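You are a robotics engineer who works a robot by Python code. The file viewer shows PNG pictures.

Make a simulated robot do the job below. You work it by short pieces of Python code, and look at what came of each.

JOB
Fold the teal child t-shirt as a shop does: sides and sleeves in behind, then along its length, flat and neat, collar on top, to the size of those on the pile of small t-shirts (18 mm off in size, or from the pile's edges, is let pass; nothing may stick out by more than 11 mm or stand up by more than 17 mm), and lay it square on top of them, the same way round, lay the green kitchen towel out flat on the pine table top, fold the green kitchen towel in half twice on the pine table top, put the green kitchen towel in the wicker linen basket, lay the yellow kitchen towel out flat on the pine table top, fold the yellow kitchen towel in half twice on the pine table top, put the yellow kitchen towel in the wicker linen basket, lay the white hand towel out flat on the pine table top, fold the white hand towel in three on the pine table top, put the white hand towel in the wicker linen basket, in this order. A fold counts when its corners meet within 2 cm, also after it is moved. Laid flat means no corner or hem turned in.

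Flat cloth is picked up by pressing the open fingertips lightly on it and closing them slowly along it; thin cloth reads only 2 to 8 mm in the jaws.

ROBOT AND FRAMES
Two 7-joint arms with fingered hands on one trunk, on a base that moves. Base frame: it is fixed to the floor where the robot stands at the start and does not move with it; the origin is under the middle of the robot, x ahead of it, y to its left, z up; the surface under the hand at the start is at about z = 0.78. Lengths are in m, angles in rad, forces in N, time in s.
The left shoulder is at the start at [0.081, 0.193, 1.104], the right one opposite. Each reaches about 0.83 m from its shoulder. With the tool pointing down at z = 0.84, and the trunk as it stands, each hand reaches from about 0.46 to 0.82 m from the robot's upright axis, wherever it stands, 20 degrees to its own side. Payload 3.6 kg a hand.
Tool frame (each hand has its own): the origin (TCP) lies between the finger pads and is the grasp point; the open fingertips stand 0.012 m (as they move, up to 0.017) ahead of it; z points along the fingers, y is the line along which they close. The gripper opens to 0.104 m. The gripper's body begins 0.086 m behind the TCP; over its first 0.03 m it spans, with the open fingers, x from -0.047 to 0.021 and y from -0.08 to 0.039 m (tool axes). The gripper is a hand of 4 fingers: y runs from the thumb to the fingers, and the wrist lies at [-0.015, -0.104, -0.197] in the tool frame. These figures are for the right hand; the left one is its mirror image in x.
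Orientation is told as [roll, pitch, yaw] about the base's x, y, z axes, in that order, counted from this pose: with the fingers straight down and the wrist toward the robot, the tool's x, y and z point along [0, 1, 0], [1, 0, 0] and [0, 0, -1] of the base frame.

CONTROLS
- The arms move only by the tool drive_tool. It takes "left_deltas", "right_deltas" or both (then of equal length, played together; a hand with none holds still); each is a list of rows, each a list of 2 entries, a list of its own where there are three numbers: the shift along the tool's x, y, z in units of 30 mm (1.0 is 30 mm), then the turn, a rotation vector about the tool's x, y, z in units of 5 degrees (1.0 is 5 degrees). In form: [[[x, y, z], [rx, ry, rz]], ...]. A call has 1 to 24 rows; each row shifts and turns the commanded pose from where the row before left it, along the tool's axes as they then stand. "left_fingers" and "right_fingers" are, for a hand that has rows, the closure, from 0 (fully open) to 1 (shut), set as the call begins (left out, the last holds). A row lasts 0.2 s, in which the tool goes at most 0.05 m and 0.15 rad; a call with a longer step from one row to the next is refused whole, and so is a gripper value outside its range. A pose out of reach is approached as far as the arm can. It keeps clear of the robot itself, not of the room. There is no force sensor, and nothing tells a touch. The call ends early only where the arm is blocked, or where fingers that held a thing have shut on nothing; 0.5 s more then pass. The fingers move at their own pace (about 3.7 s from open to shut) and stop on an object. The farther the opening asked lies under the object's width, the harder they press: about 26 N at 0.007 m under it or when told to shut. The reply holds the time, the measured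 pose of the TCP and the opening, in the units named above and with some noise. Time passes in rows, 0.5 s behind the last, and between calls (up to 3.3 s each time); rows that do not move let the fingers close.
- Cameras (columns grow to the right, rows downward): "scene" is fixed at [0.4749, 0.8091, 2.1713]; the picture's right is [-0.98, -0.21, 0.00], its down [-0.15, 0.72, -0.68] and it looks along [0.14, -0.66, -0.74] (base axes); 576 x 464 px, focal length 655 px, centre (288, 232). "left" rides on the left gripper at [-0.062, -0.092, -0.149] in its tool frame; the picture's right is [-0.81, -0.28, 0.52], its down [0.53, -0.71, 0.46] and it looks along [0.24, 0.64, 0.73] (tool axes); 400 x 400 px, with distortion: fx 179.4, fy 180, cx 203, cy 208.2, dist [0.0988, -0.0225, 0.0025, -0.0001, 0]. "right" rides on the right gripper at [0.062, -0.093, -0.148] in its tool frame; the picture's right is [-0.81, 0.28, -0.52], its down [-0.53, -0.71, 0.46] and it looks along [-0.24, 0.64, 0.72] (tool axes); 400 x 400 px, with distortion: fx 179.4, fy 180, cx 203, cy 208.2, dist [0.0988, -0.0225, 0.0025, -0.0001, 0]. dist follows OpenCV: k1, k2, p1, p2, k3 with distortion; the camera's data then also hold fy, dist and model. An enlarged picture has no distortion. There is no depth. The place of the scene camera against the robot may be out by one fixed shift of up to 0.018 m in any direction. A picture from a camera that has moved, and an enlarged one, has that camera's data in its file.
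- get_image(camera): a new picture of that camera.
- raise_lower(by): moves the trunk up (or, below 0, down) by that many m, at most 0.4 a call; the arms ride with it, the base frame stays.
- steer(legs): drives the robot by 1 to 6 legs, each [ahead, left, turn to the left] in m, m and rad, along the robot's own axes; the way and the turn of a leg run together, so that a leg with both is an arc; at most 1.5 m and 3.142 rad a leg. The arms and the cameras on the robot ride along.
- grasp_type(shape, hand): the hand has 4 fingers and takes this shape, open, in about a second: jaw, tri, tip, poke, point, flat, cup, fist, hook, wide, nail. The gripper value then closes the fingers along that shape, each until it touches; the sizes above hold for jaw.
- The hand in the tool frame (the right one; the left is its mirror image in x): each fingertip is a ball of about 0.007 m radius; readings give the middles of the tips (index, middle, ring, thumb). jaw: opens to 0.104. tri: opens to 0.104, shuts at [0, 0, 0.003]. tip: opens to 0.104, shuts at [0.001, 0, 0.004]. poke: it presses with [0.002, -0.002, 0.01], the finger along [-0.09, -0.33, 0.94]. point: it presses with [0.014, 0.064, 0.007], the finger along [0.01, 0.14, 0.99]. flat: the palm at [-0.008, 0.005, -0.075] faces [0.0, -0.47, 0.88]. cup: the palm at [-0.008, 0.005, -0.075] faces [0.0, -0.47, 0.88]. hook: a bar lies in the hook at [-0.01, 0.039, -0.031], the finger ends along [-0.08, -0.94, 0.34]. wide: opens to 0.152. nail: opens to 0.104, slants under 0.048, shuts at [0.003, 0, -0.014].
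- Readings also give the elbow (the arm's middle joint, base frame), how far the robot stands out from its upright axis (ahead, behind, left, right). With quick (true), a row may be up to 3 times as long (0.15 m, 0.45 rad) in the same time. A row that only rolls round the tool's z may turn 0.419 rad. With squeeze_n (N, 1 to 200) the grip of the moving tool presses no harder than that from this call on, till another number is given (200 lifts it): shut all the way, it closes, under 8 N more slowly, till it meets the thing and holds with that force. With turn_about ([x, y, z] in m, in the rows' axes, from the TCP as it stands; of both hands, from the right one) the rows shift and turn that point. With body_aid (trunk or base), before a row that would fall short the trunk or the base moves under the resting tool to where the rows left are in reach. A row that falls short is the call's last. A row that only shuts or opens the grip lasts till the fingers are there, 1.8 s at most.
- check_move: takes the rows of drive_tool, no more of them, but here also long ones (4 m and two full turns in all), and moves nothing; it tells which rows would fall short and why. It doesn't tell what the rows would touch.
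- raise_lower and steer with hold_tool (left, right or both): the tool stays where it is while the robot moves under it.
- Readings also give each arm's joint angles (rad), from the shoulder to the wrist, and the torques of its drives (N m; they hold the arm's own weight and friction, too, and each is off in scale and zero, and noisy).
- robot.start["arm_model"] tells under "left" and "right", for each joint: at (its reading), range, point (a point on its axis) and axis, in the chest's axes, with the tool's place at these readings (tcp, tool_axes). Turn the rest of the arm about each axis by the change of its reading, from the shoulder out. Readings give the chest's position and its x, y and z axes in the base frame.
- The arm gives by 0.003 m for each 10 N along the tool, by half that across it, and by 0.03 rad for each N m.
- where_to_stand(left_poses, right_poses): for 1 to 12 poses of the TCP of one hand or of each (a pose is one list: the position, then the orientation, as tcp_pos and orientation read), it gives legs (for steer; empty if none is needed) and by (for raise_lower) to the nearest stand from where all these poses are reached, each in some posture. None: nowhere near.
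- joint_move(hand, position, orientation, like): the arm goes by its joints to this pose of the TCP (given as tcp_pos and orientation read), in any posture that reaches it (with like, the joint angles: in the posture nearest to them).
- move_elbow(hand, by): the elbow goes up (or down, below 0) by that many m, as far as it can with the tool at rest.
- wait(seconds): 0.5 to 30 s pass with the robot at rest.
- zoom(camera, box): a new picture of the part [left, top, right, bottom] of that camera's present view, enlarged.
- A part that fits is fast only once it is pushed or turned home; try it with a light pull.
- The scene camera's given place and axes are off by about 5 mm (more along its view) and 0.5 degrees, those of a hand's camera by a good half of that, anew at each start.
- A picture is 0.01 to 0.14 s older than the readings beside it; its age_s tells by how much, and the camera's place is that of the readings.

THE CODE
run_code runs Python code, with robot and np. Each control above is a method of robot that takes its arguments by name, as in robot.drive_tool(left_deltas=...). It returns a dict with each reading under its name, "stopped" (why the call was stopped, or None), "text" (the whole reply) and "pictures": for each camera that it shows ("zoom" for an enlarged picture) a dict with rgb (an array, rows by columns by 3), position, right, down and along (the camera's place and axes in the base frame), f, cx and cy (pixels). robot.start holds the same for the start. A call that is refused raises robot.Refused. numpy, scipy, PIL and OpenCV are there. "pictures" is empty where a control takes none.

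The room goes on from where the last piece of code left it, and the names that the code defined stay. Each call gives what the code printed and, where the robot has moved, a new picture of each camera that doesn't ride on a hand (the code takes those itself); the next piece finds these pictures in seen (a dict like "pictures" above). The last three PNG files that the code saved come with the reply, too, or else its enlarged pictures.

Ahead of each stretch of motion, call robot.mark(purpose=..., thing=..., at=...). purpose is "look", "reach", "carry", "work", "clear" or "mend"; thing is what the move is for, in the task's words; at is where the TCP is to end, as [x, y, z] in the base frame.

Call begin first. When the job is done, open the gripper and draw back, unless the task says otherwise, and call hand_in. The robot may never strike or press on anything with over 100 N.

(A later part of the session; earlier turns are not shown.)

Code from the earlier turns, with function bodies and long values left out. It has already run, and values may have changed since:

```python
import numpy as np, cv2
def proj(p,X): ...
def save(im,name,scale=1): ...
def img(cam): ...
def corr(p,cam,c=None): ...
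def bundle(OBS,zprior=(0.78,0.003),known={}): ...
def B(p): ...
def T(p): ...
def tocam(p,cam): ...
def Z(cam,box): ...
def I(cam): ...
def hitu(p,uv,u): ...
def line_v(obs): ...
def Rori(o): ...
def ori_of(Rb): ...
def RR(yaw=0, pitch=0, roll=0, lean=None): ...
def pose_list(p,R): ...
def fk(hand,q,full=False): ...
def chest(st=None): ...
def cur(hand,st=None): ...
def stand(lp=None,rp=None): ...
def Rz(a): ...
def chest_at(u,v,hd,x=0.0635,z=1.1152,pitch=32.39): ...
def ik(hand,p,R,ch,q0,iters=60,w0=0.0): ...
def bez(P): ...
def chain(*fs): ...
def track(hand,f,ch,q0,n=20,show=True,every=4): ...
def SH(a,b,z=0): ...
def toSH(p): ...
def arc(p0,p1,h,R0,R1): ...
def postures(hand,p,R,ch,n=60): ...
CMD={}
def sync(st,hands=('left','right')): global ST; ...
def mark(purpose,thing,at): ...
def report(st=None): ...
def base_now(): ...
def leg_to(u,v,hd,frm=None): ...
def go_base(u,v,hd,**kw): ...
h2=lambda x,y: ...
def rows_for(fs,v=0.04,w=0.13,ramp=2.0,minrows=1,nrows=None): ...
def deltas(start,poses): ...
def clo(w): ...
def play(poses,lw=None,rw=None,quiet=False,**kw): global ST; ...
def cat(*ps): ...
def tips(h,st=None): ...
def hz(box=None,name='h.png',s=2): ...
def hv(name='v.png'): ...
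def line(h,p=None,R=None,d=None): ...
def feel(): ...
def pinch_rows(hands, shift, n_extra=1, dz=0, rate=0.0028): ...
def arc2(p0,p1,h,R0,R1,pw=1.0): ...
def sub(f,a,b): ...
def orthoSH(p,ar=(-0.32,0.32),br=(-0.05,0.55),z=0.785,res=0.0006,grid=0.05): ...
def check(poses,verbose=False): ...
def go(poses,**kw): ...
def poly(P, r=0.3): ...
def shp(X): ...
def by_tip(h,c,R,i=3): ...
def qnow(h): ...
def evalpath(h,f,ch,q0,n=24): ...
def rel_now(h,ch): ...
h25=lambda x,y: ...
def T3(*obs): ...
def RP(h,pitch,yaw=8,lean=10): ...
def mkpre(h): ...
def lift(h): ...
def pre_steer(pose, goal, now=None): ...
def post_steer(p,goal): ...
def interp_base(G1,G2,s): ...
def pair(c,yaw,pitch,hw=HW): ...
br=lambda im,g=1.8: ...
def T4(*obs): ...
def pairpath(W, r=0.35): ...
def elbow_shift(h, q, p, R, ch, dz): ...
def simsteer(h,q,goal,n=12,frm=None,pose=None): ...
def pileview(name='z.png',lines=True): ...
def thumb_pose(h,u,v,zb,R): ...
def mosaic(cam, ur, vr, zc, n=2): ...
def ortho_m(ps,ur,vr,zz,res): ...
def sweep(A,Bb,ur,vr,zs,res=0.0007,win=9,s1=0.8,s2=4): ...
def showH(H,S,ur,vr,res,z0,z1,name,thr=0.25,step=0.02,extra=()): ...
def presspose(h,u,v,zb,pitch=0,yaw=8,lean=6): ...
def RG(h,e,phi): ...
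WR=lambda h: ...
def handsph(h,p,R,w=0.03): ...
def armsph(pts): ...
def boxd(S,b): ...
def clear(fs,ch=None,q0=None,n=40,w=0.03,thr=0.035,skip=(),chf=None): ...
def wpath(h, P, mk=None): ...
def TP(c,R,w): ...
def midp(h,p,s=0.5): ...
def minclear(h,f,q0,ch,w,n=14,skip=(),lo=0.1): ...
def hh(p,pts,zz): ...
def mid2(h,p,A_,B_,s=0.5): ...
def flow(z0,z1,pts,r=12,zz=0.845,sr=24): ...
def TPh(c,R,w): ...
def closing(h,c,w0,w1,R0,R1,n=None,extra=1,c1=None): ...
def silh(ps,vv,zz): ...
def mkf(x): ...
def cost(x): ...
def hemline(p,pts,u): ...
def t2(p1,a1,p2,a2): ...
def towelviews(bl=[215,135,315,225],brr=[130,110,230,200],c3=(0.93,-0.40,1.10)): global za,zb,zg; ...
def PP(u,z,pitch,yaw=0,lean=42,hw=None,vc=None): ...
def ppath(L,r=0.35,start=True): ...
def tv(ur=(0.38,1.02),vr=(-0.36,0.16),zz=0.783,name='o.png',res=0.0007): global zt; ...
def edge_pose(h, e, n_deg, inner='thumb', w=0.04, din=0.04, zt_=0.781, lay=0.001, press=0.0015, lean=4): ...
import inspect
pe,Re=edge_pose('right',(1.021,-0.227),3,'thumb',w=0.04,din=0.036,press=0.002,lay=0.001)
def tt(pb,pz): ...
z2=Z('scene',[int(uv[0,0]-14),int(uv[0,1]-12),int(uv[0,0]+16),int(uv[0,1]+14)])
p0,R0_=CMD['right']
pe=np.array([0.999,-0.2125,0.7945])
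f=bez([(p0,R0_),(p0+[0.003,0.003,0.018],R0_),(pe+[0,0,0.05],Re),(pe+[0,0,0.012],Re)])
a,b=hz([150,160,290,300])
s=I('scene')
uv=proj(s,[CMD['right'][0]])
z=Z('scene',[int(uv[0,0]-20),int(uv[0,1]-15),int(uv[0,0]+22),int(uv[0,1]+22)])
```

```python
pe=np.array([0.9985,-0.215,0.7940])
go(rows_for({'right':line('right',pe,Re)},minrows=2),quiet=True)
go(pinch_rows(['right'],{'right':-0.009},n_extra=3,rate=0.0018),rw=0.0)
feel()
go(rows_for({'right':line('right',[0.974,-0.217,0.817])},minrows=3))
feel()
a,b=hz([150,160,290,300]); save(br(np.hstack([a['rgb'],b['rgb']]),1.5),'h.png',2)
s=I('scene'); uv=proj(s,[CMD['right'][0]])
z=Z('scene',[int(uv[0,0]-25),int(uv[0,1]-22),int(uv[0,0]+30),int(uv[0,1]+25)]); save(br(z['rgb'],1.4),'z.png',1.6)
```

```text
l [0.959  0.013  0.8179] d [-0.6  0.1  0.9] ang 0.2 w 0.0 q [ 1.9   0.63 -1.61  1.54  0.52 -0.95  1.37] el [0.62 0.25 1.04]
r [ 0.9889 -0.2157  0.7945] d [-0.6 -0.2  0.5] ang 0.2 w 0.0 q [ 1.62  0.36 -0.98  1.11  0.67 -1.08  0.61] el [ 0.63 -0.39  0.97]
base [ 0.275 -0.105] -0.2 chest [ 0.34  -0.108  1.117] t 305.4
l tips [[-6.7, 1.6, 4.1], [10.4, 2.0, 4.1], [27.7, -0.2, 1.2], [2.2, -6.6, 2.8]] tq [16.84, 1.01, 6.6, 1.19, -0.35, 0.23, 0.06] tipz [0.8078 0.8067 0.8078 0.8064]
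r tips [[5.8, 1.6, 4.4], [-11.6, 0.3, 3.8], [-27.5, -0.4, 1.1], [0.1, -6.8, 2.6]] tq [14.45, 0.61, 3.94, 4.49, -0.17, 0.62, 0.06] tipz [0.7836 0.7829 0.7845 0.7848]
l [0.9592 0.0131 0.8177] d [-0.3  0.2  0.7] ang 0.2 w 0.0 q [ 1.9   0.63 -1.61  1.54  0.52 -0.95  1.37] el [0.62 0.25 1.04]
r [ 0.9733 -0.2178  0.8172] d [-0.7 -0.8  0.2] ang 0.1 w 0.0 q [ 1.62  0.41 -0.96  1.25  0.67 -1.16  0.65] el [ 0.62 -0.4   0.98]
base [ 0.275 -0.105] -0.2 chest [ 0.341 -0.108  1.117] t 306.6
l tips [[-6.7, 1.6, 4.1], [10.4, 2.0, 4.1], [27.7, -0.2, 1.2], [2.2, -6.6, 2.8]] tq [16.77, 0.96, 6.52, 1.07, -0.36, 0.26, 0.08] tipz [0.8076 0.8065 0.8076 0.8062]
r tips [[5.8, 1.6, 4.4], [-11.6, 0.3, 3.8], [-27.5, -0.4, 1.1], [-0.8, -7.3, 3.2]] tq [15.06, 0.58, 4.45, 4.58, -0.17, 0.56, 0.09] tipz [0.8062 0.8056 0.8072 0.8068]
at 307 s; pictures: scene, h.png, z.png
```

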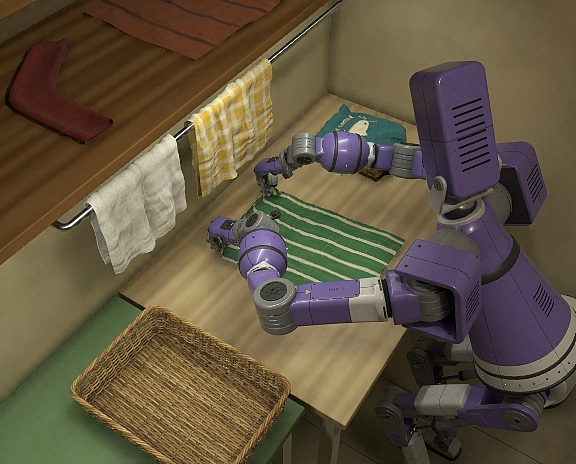

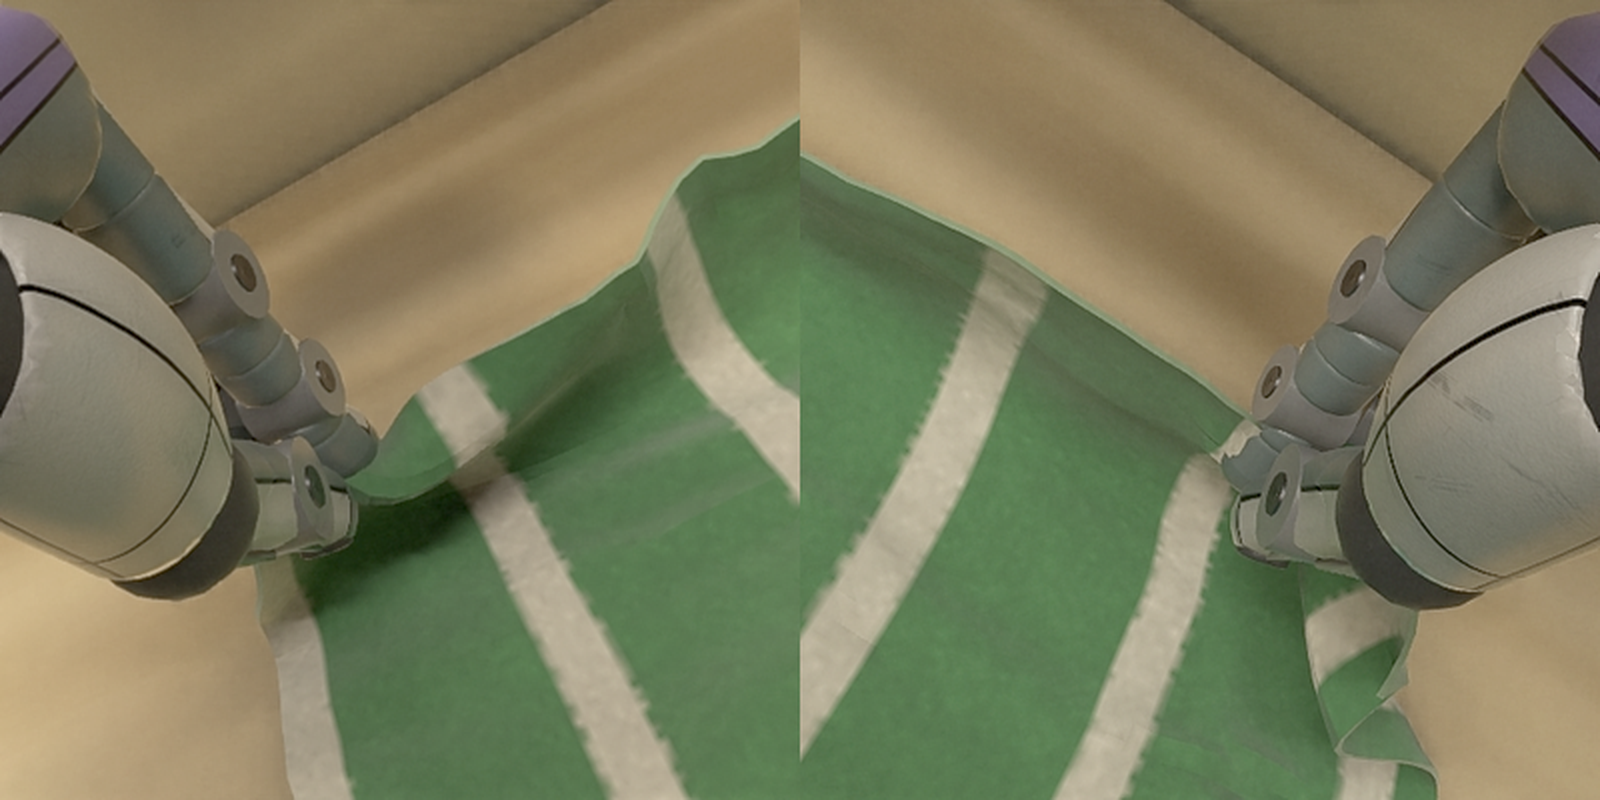

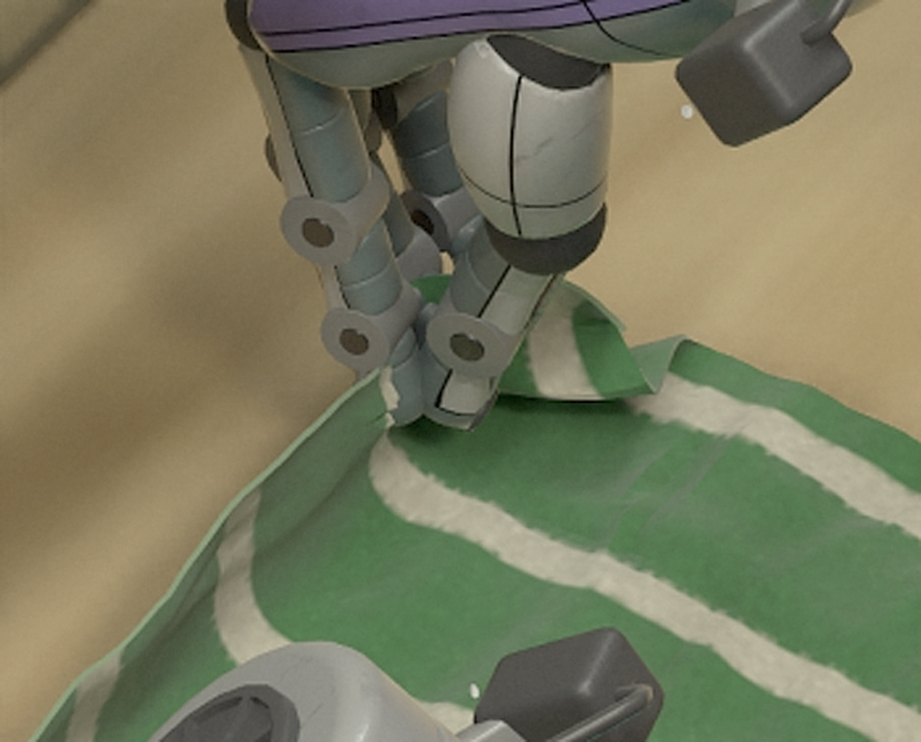

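```python
def GP(u,z,pitch,dv,lean=10,yaw=2): return {'left':(np.array([u-0.004,0.013+dv,z]),Rz(yaw)@RP('left',pitch,0,lean)),'right':(np.array([u+0.004,-0.218+dv,z]),Rz(yaw)@RP('right',pitch,0,lean))}
fs=ppath([GP(0.90,0.885,20,-0.005),GP(0.80,0.985,32,-0.014,lean=14)])
clear(fs,skip=('green',))
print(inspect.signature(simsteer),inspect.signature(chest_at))
for ub in (0.10,0.13):
    fs2={h:poly([GP(0.80,0.985,32,-0.014,lean=14)[h],GP(0.775,0.985,34,-0.017,lean=14)[h],GP(0.58,0.81,42,-0.033,lean=14)[h]]) for h in fs}
    clear(fs2,ch=chest_at(ub,-0.115,0),skip=('green',))
```

```text
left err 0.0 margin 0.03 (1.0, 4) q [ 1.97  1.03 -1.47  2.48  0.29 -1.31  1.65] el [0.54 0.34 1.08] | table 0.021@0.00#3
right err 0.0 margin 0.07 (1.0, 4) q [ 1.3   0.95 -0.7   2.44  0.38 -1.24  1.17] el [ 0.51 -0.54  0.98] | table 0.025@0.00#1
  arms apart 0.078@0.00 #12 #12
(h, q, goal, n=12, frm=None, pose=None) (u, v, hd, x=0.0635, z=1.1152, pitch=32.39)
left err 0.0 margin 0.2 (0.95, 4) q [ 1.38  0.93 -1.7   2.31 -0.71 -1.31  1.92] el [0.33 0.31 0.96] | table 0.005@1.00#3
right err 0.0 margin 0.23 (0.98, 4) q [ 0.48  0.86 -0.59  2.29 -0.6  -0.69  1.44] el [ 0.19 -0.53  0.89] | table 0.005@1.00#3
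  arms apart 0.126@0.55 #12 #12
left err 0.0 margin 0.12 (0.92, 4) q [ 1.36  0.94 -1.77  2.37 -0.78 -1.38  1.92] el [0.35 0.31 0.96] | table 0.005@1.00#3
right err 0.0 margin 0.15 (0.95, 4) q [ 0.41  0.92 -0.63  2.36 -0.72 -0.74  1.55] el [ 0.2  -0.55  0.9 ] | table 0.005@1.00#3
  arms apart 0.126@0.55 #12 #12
at 307 s; pictures: none, as the robot has not moved
```

```python
fs=ppath([GP(0.92,0.865,18,-0.004),GP(0.86,0.925,27,-0.009,lean=12)])
clear(fs,skip=('green','table'))
mark('work','green kitchen towel',[0.57,-0.135,0.80])
go(rows_for(fs,v=0.03))
go_base(0.12,-0.12,0,hold_tool='both')
feel()
a,b=hv()
tv((0.45,1.0),(-0.38,0.12),0.783,name='t.png')
```

```text
left err 0.0 margin 0.31 (1.0, 4) q [ 1.9   0.94 -1.52  2.2   0.28 -1.15  1.6 ] el [0.56 0.32 1.06] | 
right err 0.0 margin 0.35 (1.0, 4) q [ 1.32  0.81 -0.79  2.16  0.34 -1.15  1.07] el [ 0.53 -0.51  0.95] | 
  arms apart 0.078@0.00 #12 #12
l [0.8556 0.004  0.9253] d [-0.4 -0.   0.3] ang 0.3 w 0.0 q [ 1.88  0.93 -1.49  2.2   0.28 -1.16  1.58] el [0.56 0.32 1.06]
r [ 0.8638 -0.2275  0.9246] d [-0.2 -0.5 -0.4] ang 0.2 w 0.0 q [ 1.32  0.82 -0.81  2.16  0.34 -1.14  1.08] el [ 0.53 -0.51  0.96]
base [ 0.275 -0.105] -0.2 chest [ 0.34  -0.108  1.118] t 308.9
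l [0.8556 0.0038 0.9256] d [0. 0. 0.] ang 0.0 w 0.0 q [ 1.97  0.69 -1.51  1.52  0.47 -0.76  1.36] el [0.46 0.24 1.06]
r [ 0.8639 -0.228   0.9252] d [0. 0. 0.] ang 0.0 w 0.0 q [ 1.6   0.52 -0.9   1.45  0.47 -0.86  0.82] el [ 0.46 -0.45  0.98]
base [ 0.117 -0.125] 0.1 chest [ 0.186 -0.123  1.116] t 313.2
l tips [[-6.7, 1.6, 4.1], [9.5, 0.8, 4.6], [27.7, -0.2, 1.2], [2.2, -6.6, 2.8]] tq [16.8, 0.2, 6.9, 0.73, -0.28, 0.5, 0.07] tipz [0.917  0.9132 0.9122 0.9128]
r tips [[6.3, 1.7, 3.7], [-11.6, 0.3, 3.8], [-27.5, -0.4, 1.1], [-0.8, -7.3, 3.2]] tq [13.88, 1.82, 4.86, 5.03, -0.41, 0.78, 0.14] tipz [0.9169 0.9129 0.912  0.912 ]
at 313 s; pictures: scene, v.png, t.png
```

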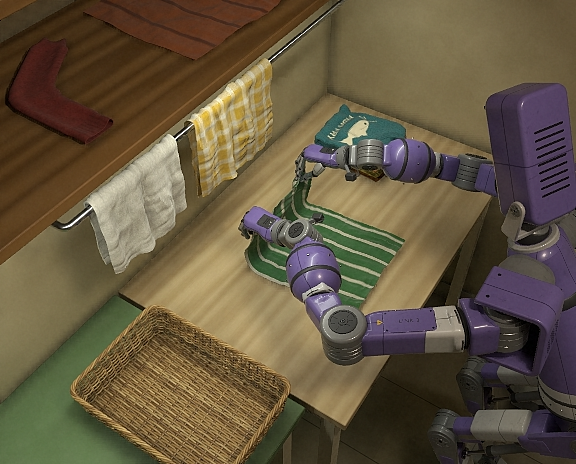

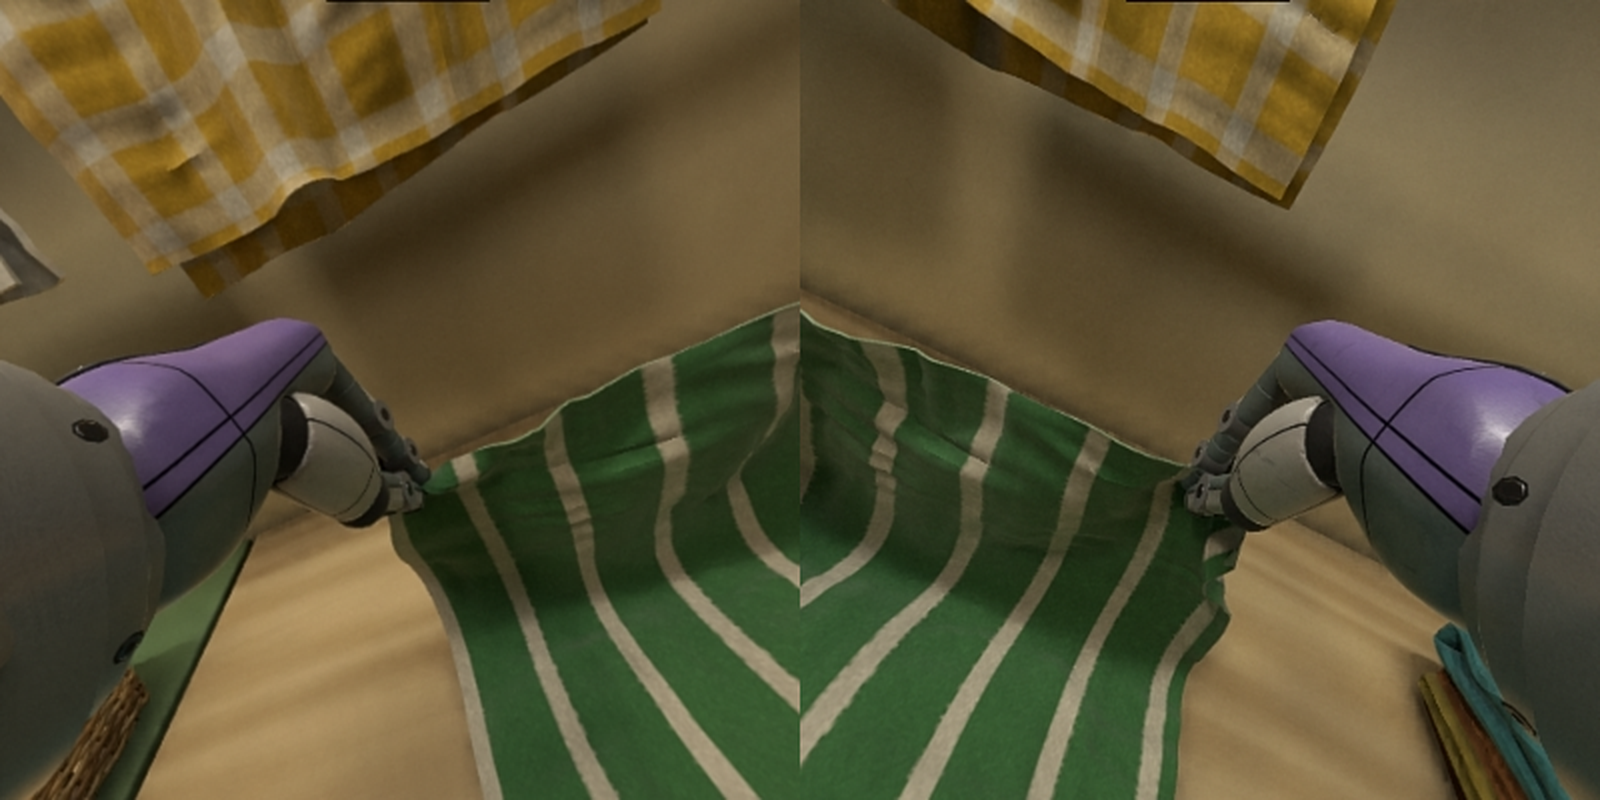

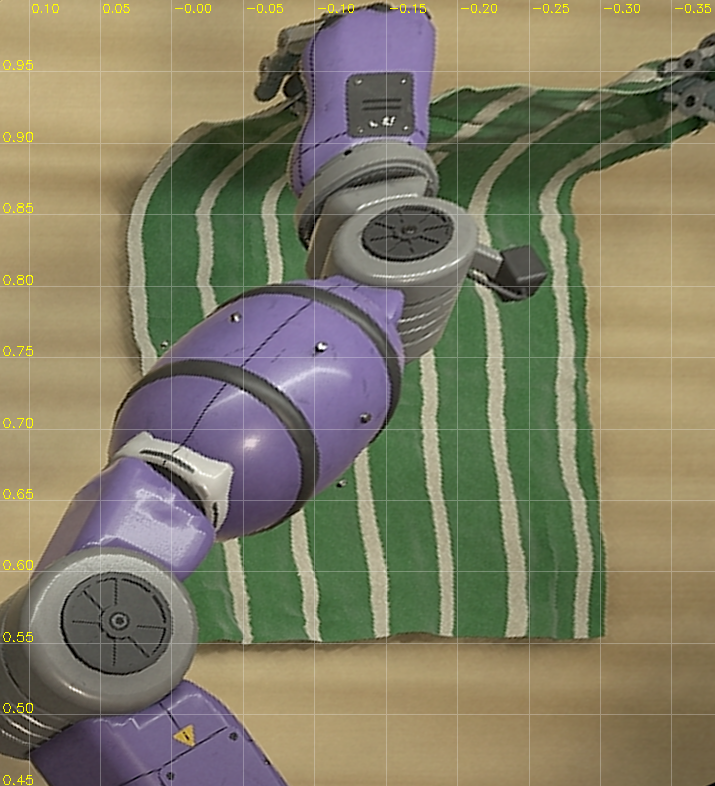

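```python
def sz(pts,r=28,name='z.png',g=1.4,sc=1.5,off=(0,0)):
    s=I('scene'); uv=proj(s,pts); zs=[]
    for q in uv:
        q=q+np.array(off); zs.append(Z('scene',[int(max(q[0]-r,0)),int(max(q[1]-r*0.8,0)),int(min(q[0]+r,576)),int(min(q[1]+r*0.8,464))]))
    save(br(np.hstack([x['rgb'] for x in zs]),g),name,sc); return zs
zs=sz([CMD['left'][0]-[0,0,0.03],CMD['right'][0]-[0,0,0.03]])
a,b=hz([150,200,290,340]); save(br(np.hstack([a['rgb'],b['rgb']]),1.6),'h.png',2)
```

```text
at 313 s; pictures: z.png, h.png
```

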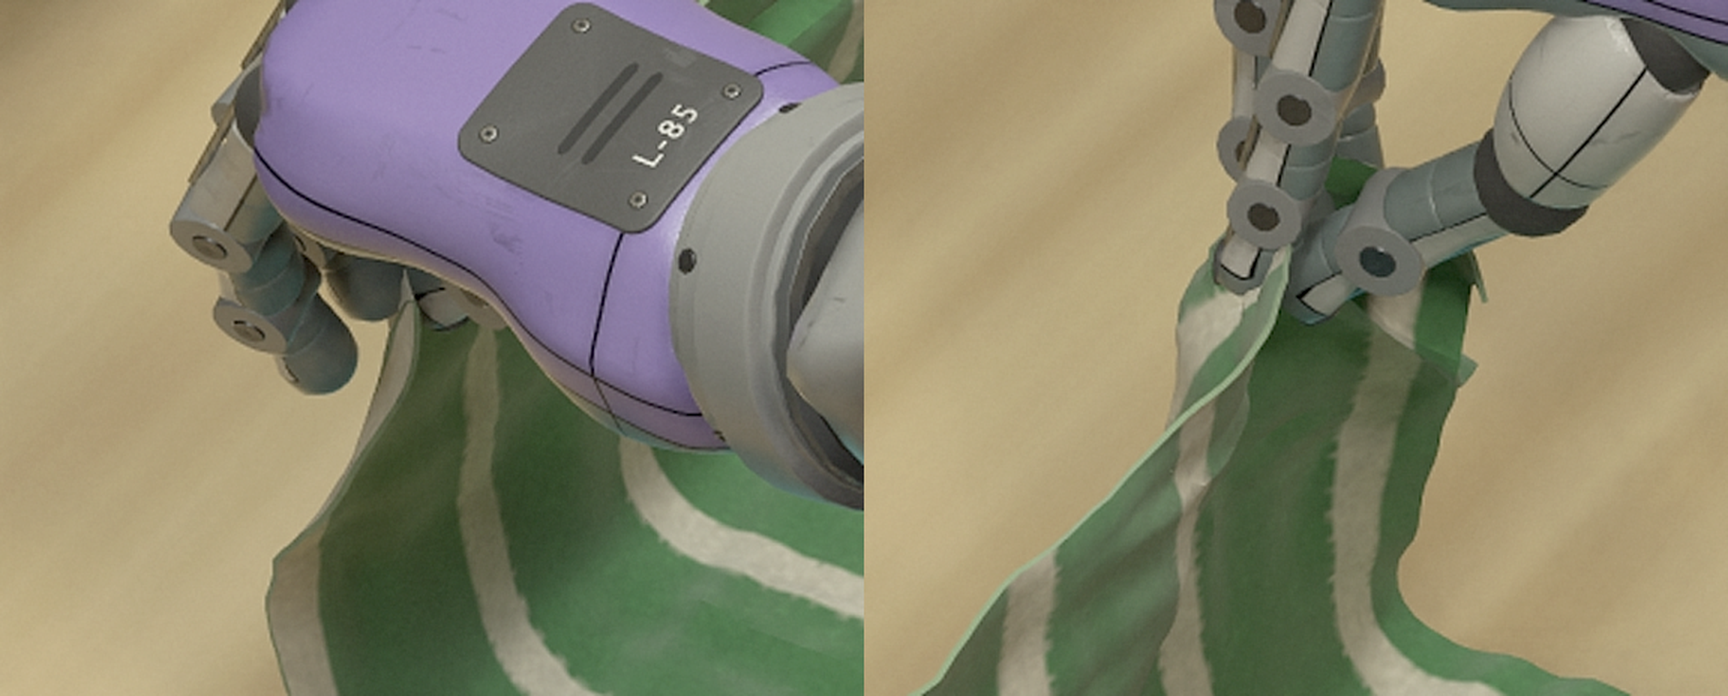

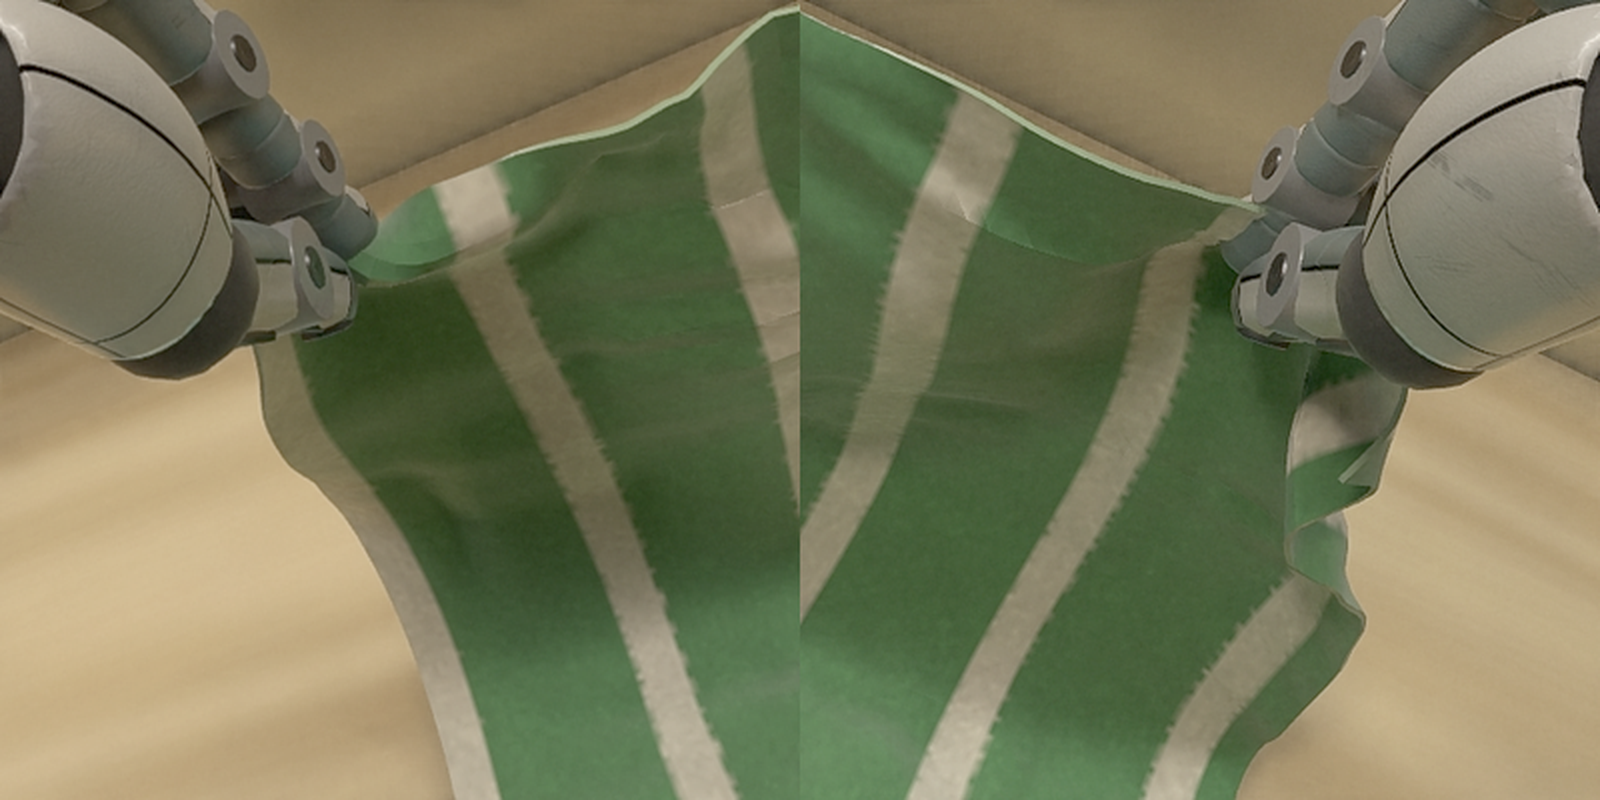

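```python
fs=ppath([GP(0.785,1.005,33,-0.016,lean=14),GP(0.625,0.86,40,-0.030,lean=14)],r=0.25)
clear(fs,skip=('green',))
go(rows_for(fs,v=0.028))
a,b=hv()
zs=sz([CMD['left'][0]-[0,0,0.02],CMD['right'][0]-[0,0,0.02]],r=34)
tv((0.45,1.0),(-0.38,0.12),0.783,name='t.png')
```

```text
left err 0.0 margin 0.13 (1.0, 4) q [ 1.52  1.   -1.63  2.39 -0.47 -1.26  1.84] el [0.36 0.32 0.99] | 
right err 0.0 margin 0.15 (1.0, 4) q [ 0.78  0.94 -0.74  2.36 -0.34 -0.88  1.38] el [ 0.27 -0.56  0.91] | 
  arms apart 0.116@0.00 #12 #12
l [ 0.6213 -0.0173  0.8598] d [ 0.3 -0.3 -0.2] ang 0.2 w 0.0 q [ 1.5   1.   -1.6   2.38 -0.48 -1.25  1.82] el [0.36 0.32 0.99]
r [ 0.6288 -0.248   0.8592] d [-0.2  0.  -0.8] ang 0.2 w 0.0 q [ 0.78  0.93 -0.74  2.36 -0.34 -0.88  1.38] el [ 0.27 -0.55  0.91]
base [ 0.117 -0.125] 0.1 chest [ 0.185 -0.123  1.117] t 316.7
at 317 s; pictures: scene, v.png, z.png, t.png
```

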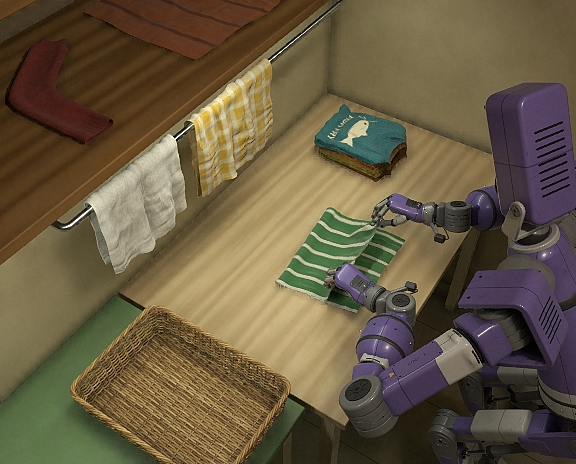

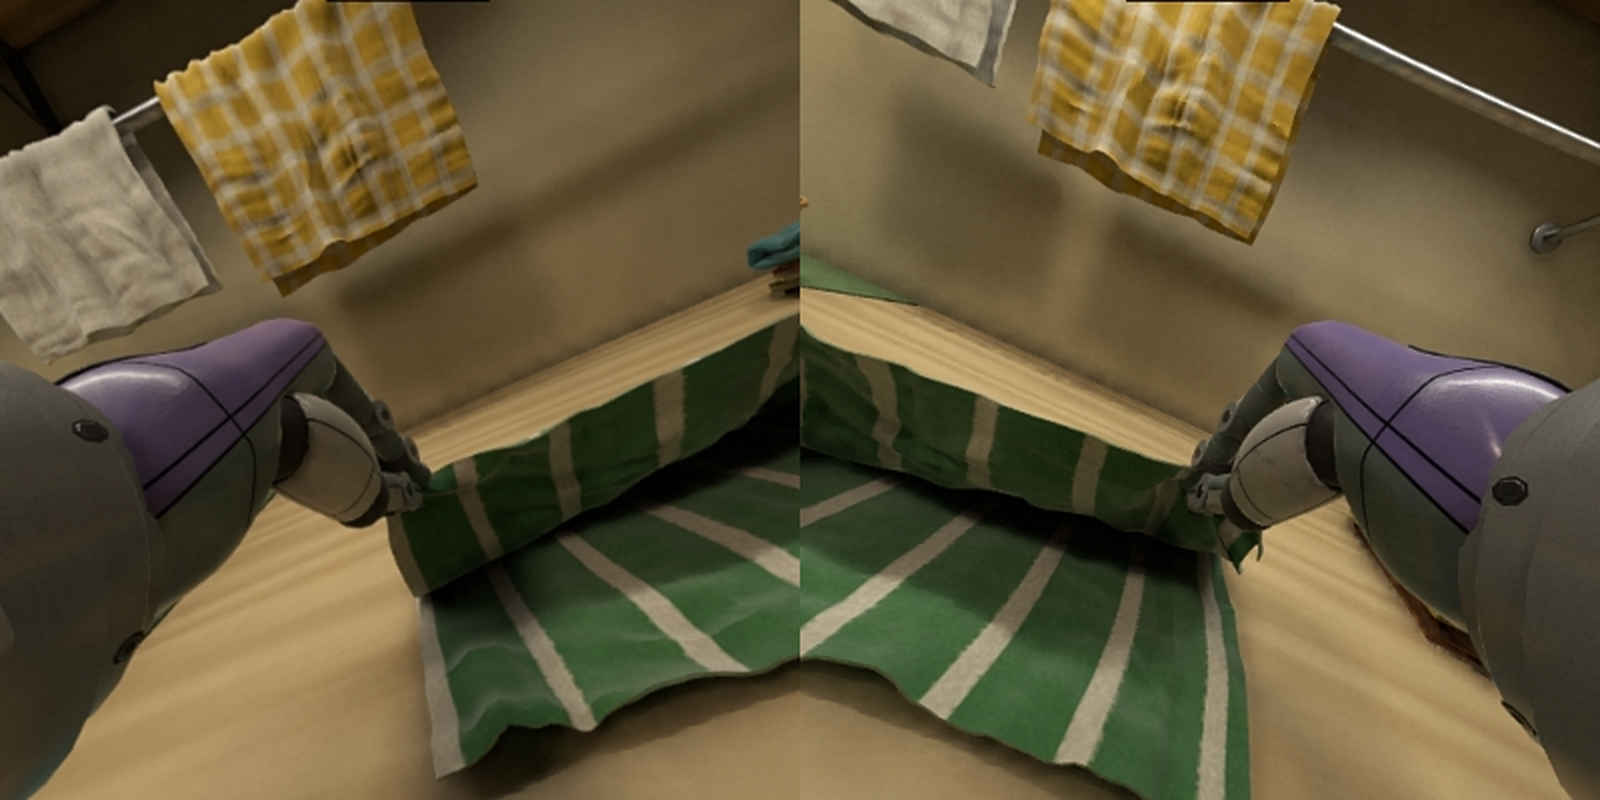

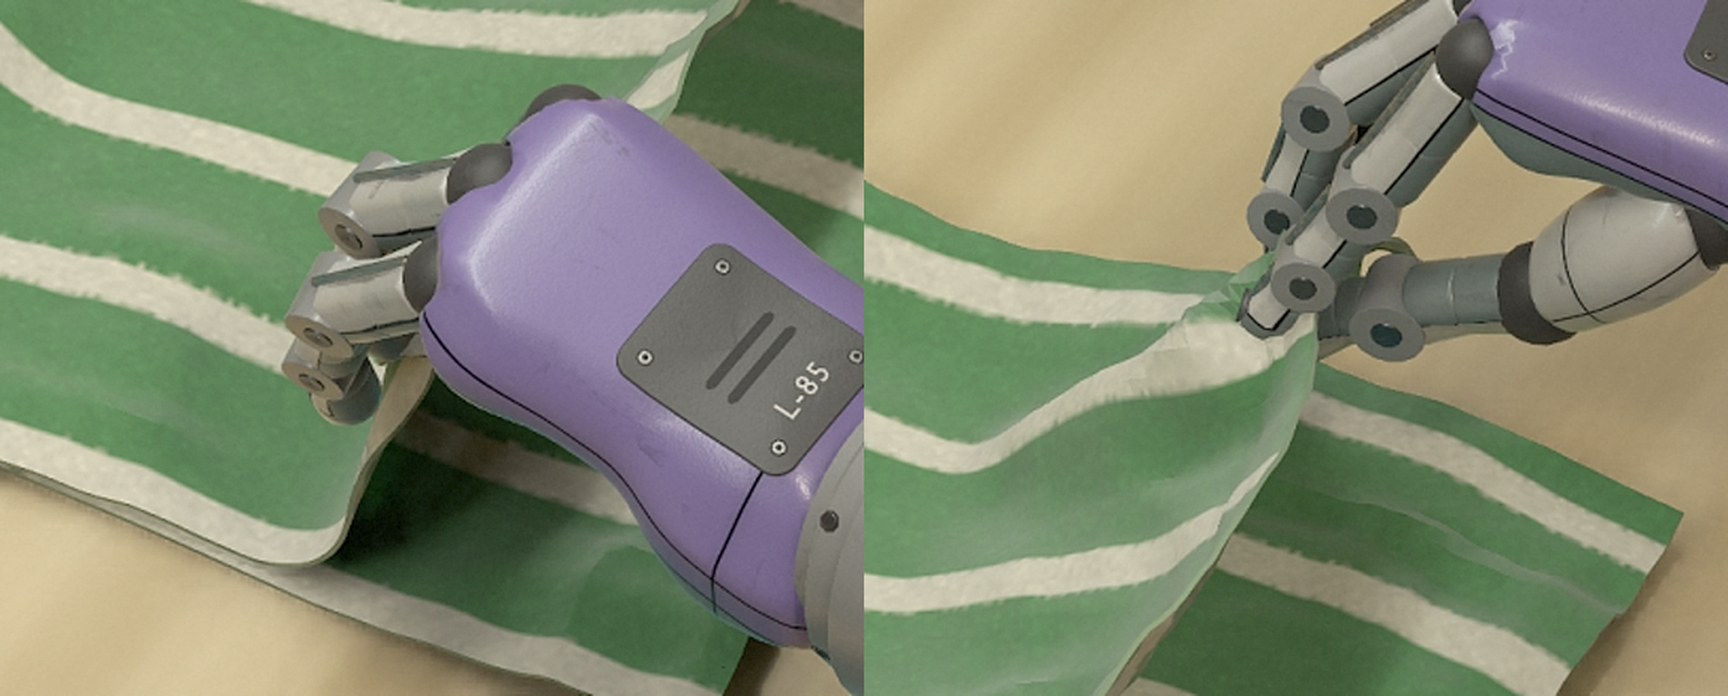

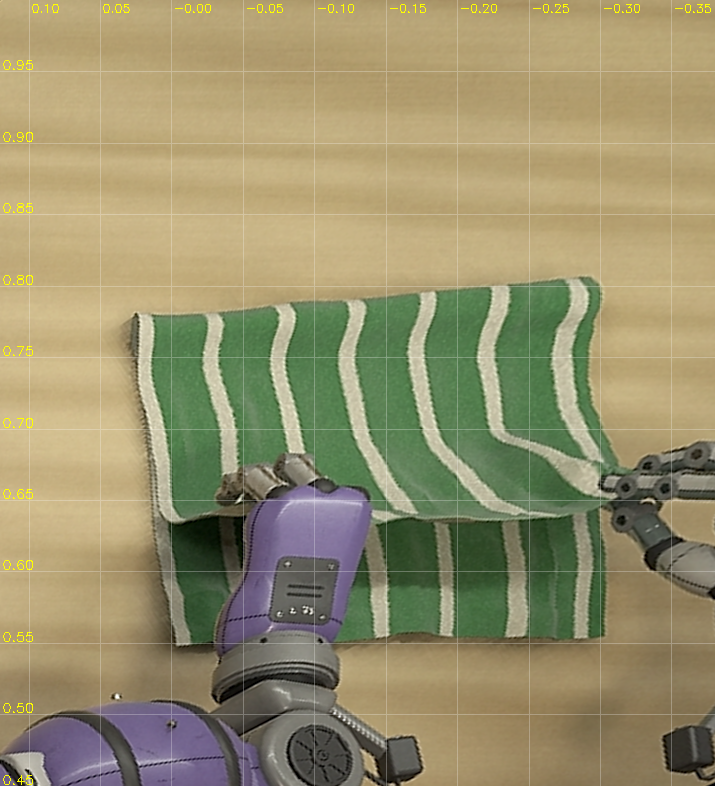

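```python
E={'left':(np.array([0.566,-0.023,0.807]),Rz(1)@RP('left',38,0,10)),'right':(np.array([0.570,-0.250,0.807]),Rz(1)@RP('right',38,0,10))}
fs={h:bez([CMD[h],(0.45*CMD[h][0]+0.55*E[h][0]+[-0.006,0,0.004],E[h][1]),E[h]]) for h in E}
clear(fs,skip=('green',),w=0.0)
go(rows_for(fs,v=0.02))
a,b=hz([130,180,310,360]); save(br(np.hstack([a['rgb'],b['rgb']]),1.6),'h.png',2)
zs=sz([CMD['left'][0]-[0,0,0.01],CMD['right'][0]-[0,0,0.01]],r=26)
tv((0.48,0.86),(-0.36,0.08),0.785,name='t.png',res=0.0005)
```

```text
left err 0.0 margin 0.09 (0.58, 4) q [ 1.35  0.94 -1.71  2.4  -0.66 -1.41  1.81] el [0.35 0.3  0.96] | table 0.012@1.00#3
right err 0.0 margin 0.1 (0.7, 4) q [ 0.55  0.91 -0.79  2.41 -0.63 -0.96  1.45] el [ 0.22 -0.55  0.9 ] | table 0.012@1.00#3
  arms apart 0.100@1.00 #12 #12
l [ 0.5666 -0.0233  0.8065] d [ 0.6 -0.3 -0.5] ang 0.4 w 0.0 q [ 1.35  0.93 -1.72  2.4  -0.67 -1.42  1.82] el [0.35 0.3  0.96]
r [ 0.5704 -0.2499  0.8062] d [ 0.4  0.1 -0.8] ang 0.3 w 0.0 q [ 0.55  0.91 -0.79  2.4  -0.64 -0.96  1.44] el [ 0.22 -0.55  0.9 ]
base [ 0.117 -0.125] 0.1 chest [ 0.186 -0.123  1.116] t 318.4
at 318 s; pictures: scene, h.png, z.png, t.png
```

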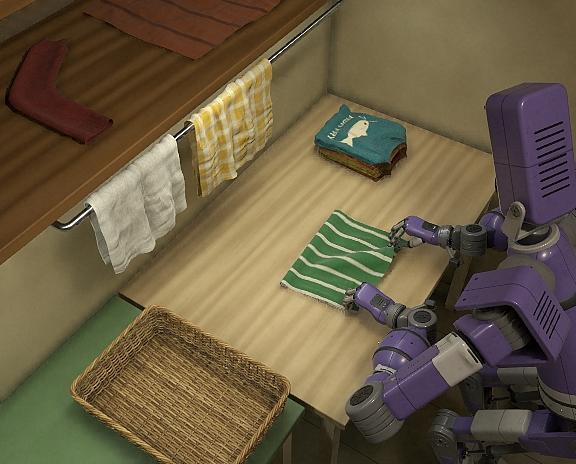

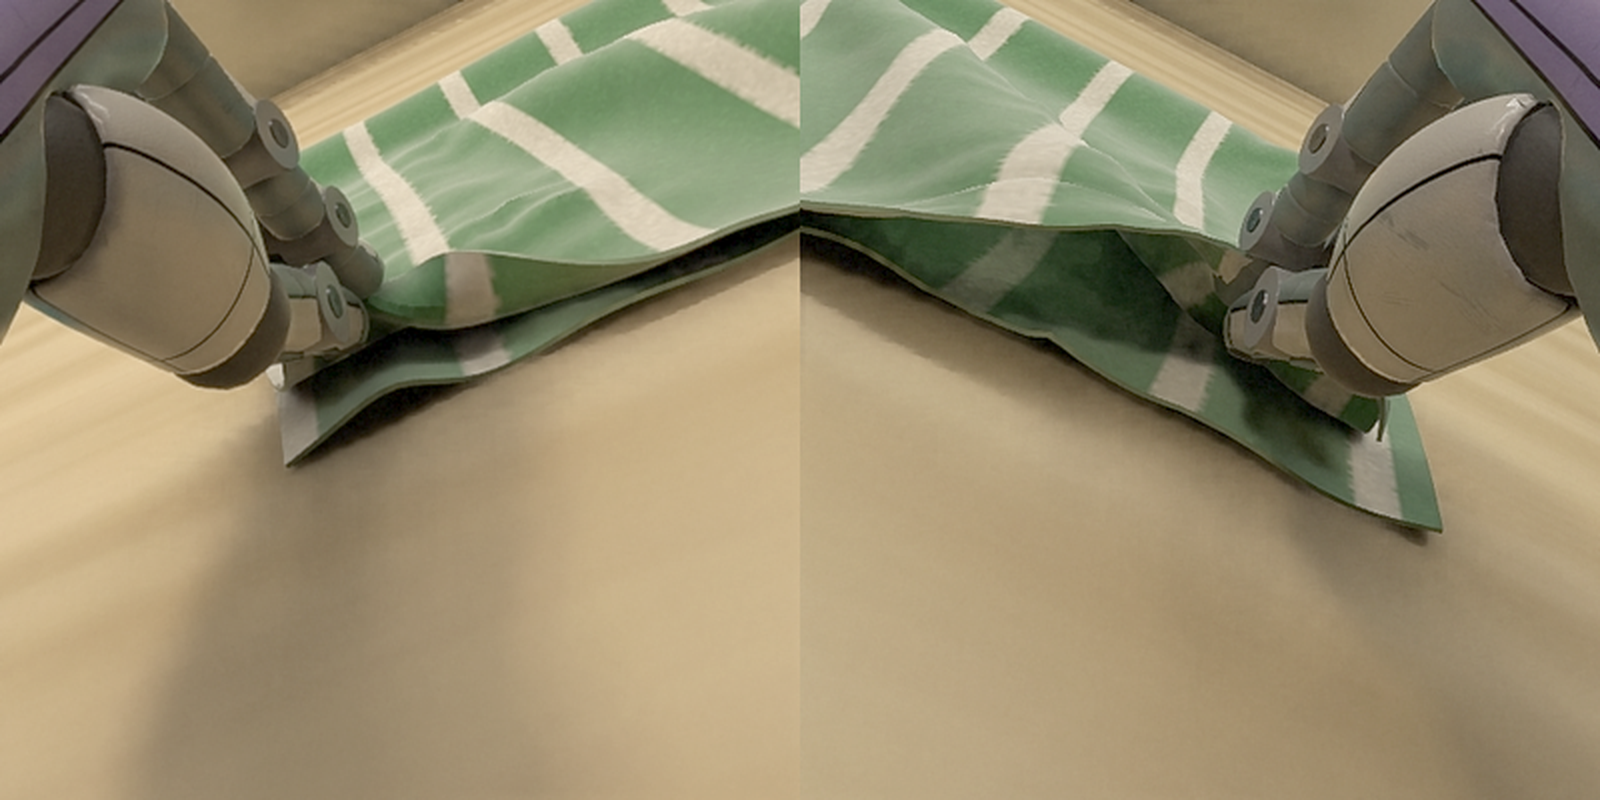

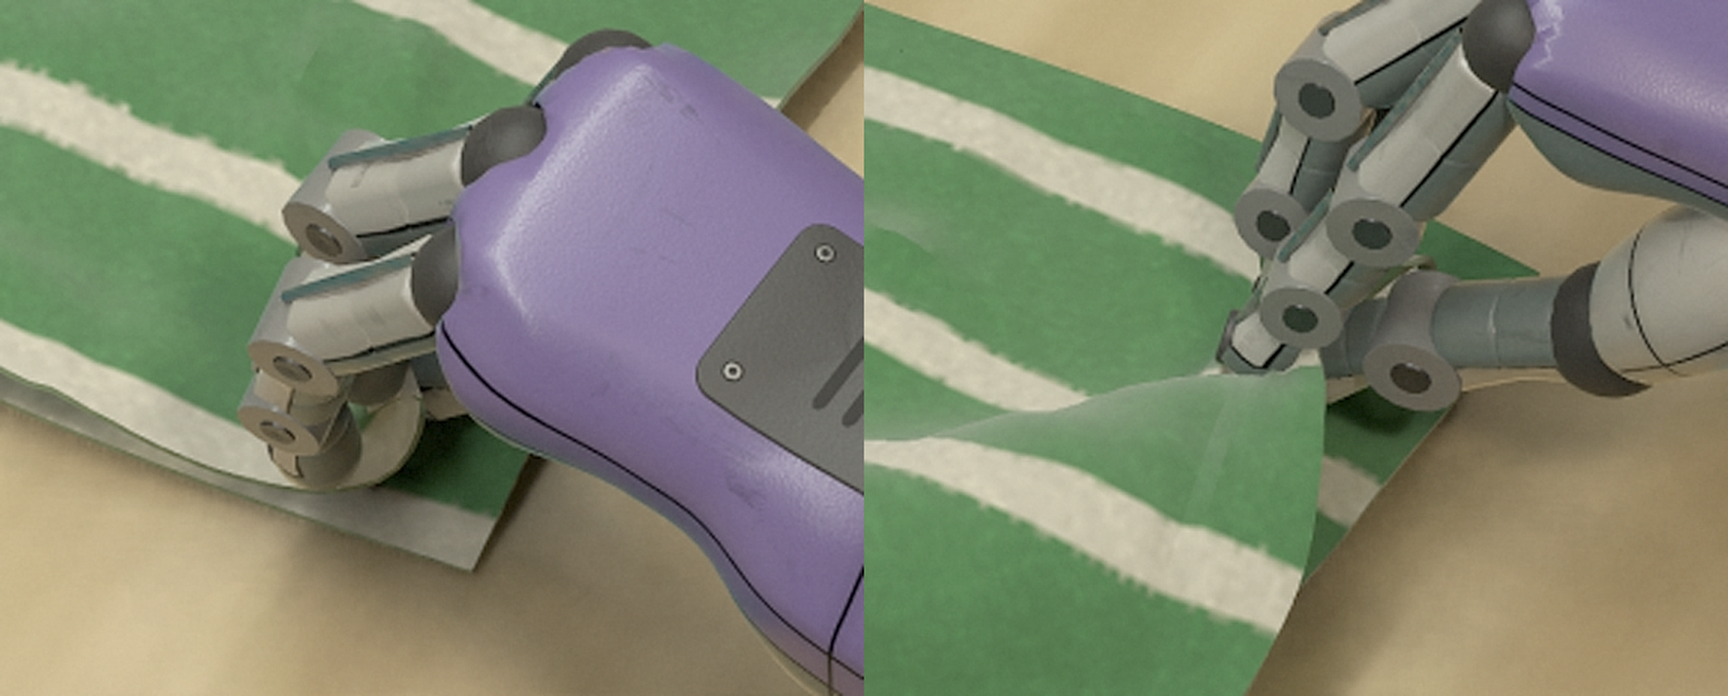

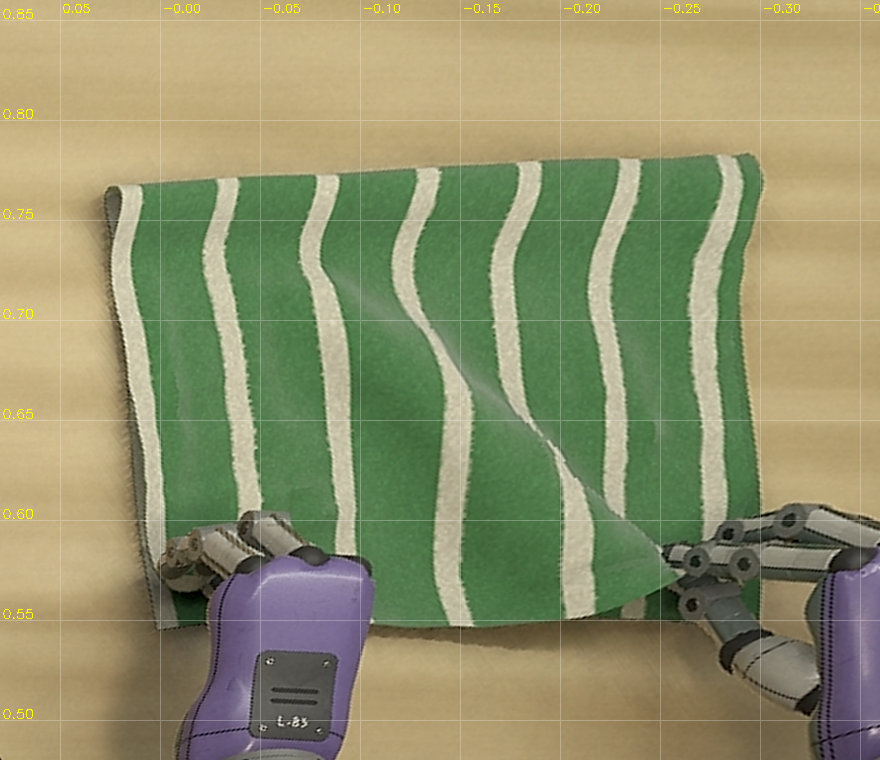

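```python
rows={}
for h in('left','right'):
    p,R=CMD[h]; c=p+R@np.array([0,-0.008,0.003])
    print(h,c, TPh(c,R,0.0)[0]-p)
    rows[h]=closing(h,c,0.0,0.028,R,R,extra=1,c1=c+[-0.004,0,-0.001])
mark('clear','green kitchen towel',[0.52,-0.135,0.85])
go(rows,lw=0.028,rw=0.028)
a,b=hz([130,180,310,360]); save(br(np.hstack([a['rgb'],b['rgb']]),1.6),'h.png',2)
zs=sz([CMD['left'][0]-[0,0,0.02],CMD['right'][0]-[0,0,0.02]],r=26)
```

```text
left [ 0.56152461 -0.02359914  0.79974659] [-1.57578147e-04 -2.75053679e-06 -1.23132295e-04]
right [ 0.56550643 -0.24955741  0.79974659] [-1.57578147e-04 -2.75053679e-06 -1.23132295e-04]
l [ 0.5729 -0.0229  0.8143] d [-0.  -0.1 -0.2] ang 0.3 w 0.03 q [ 1.37  0.94 -1.7   2.41 -0.63 -1.41  1.8 ] el [0.35 0.3  0.96]
r [ 0.5768 -0.2495  0.8139] d [-0.1  0.3 -0.6] ang 0.3 w 0.0289 q [ 0.57  0.91 -0.78  2.41 -0.59 -0.97  1.42] el [ 0.23 -0.55  0.9 ]
base [ 0.117 -0.125] 0.1 chest [ 0.186 -0.123  1.116] t 319.9
at 320 s; pictures: scene, h.png, z.png
```

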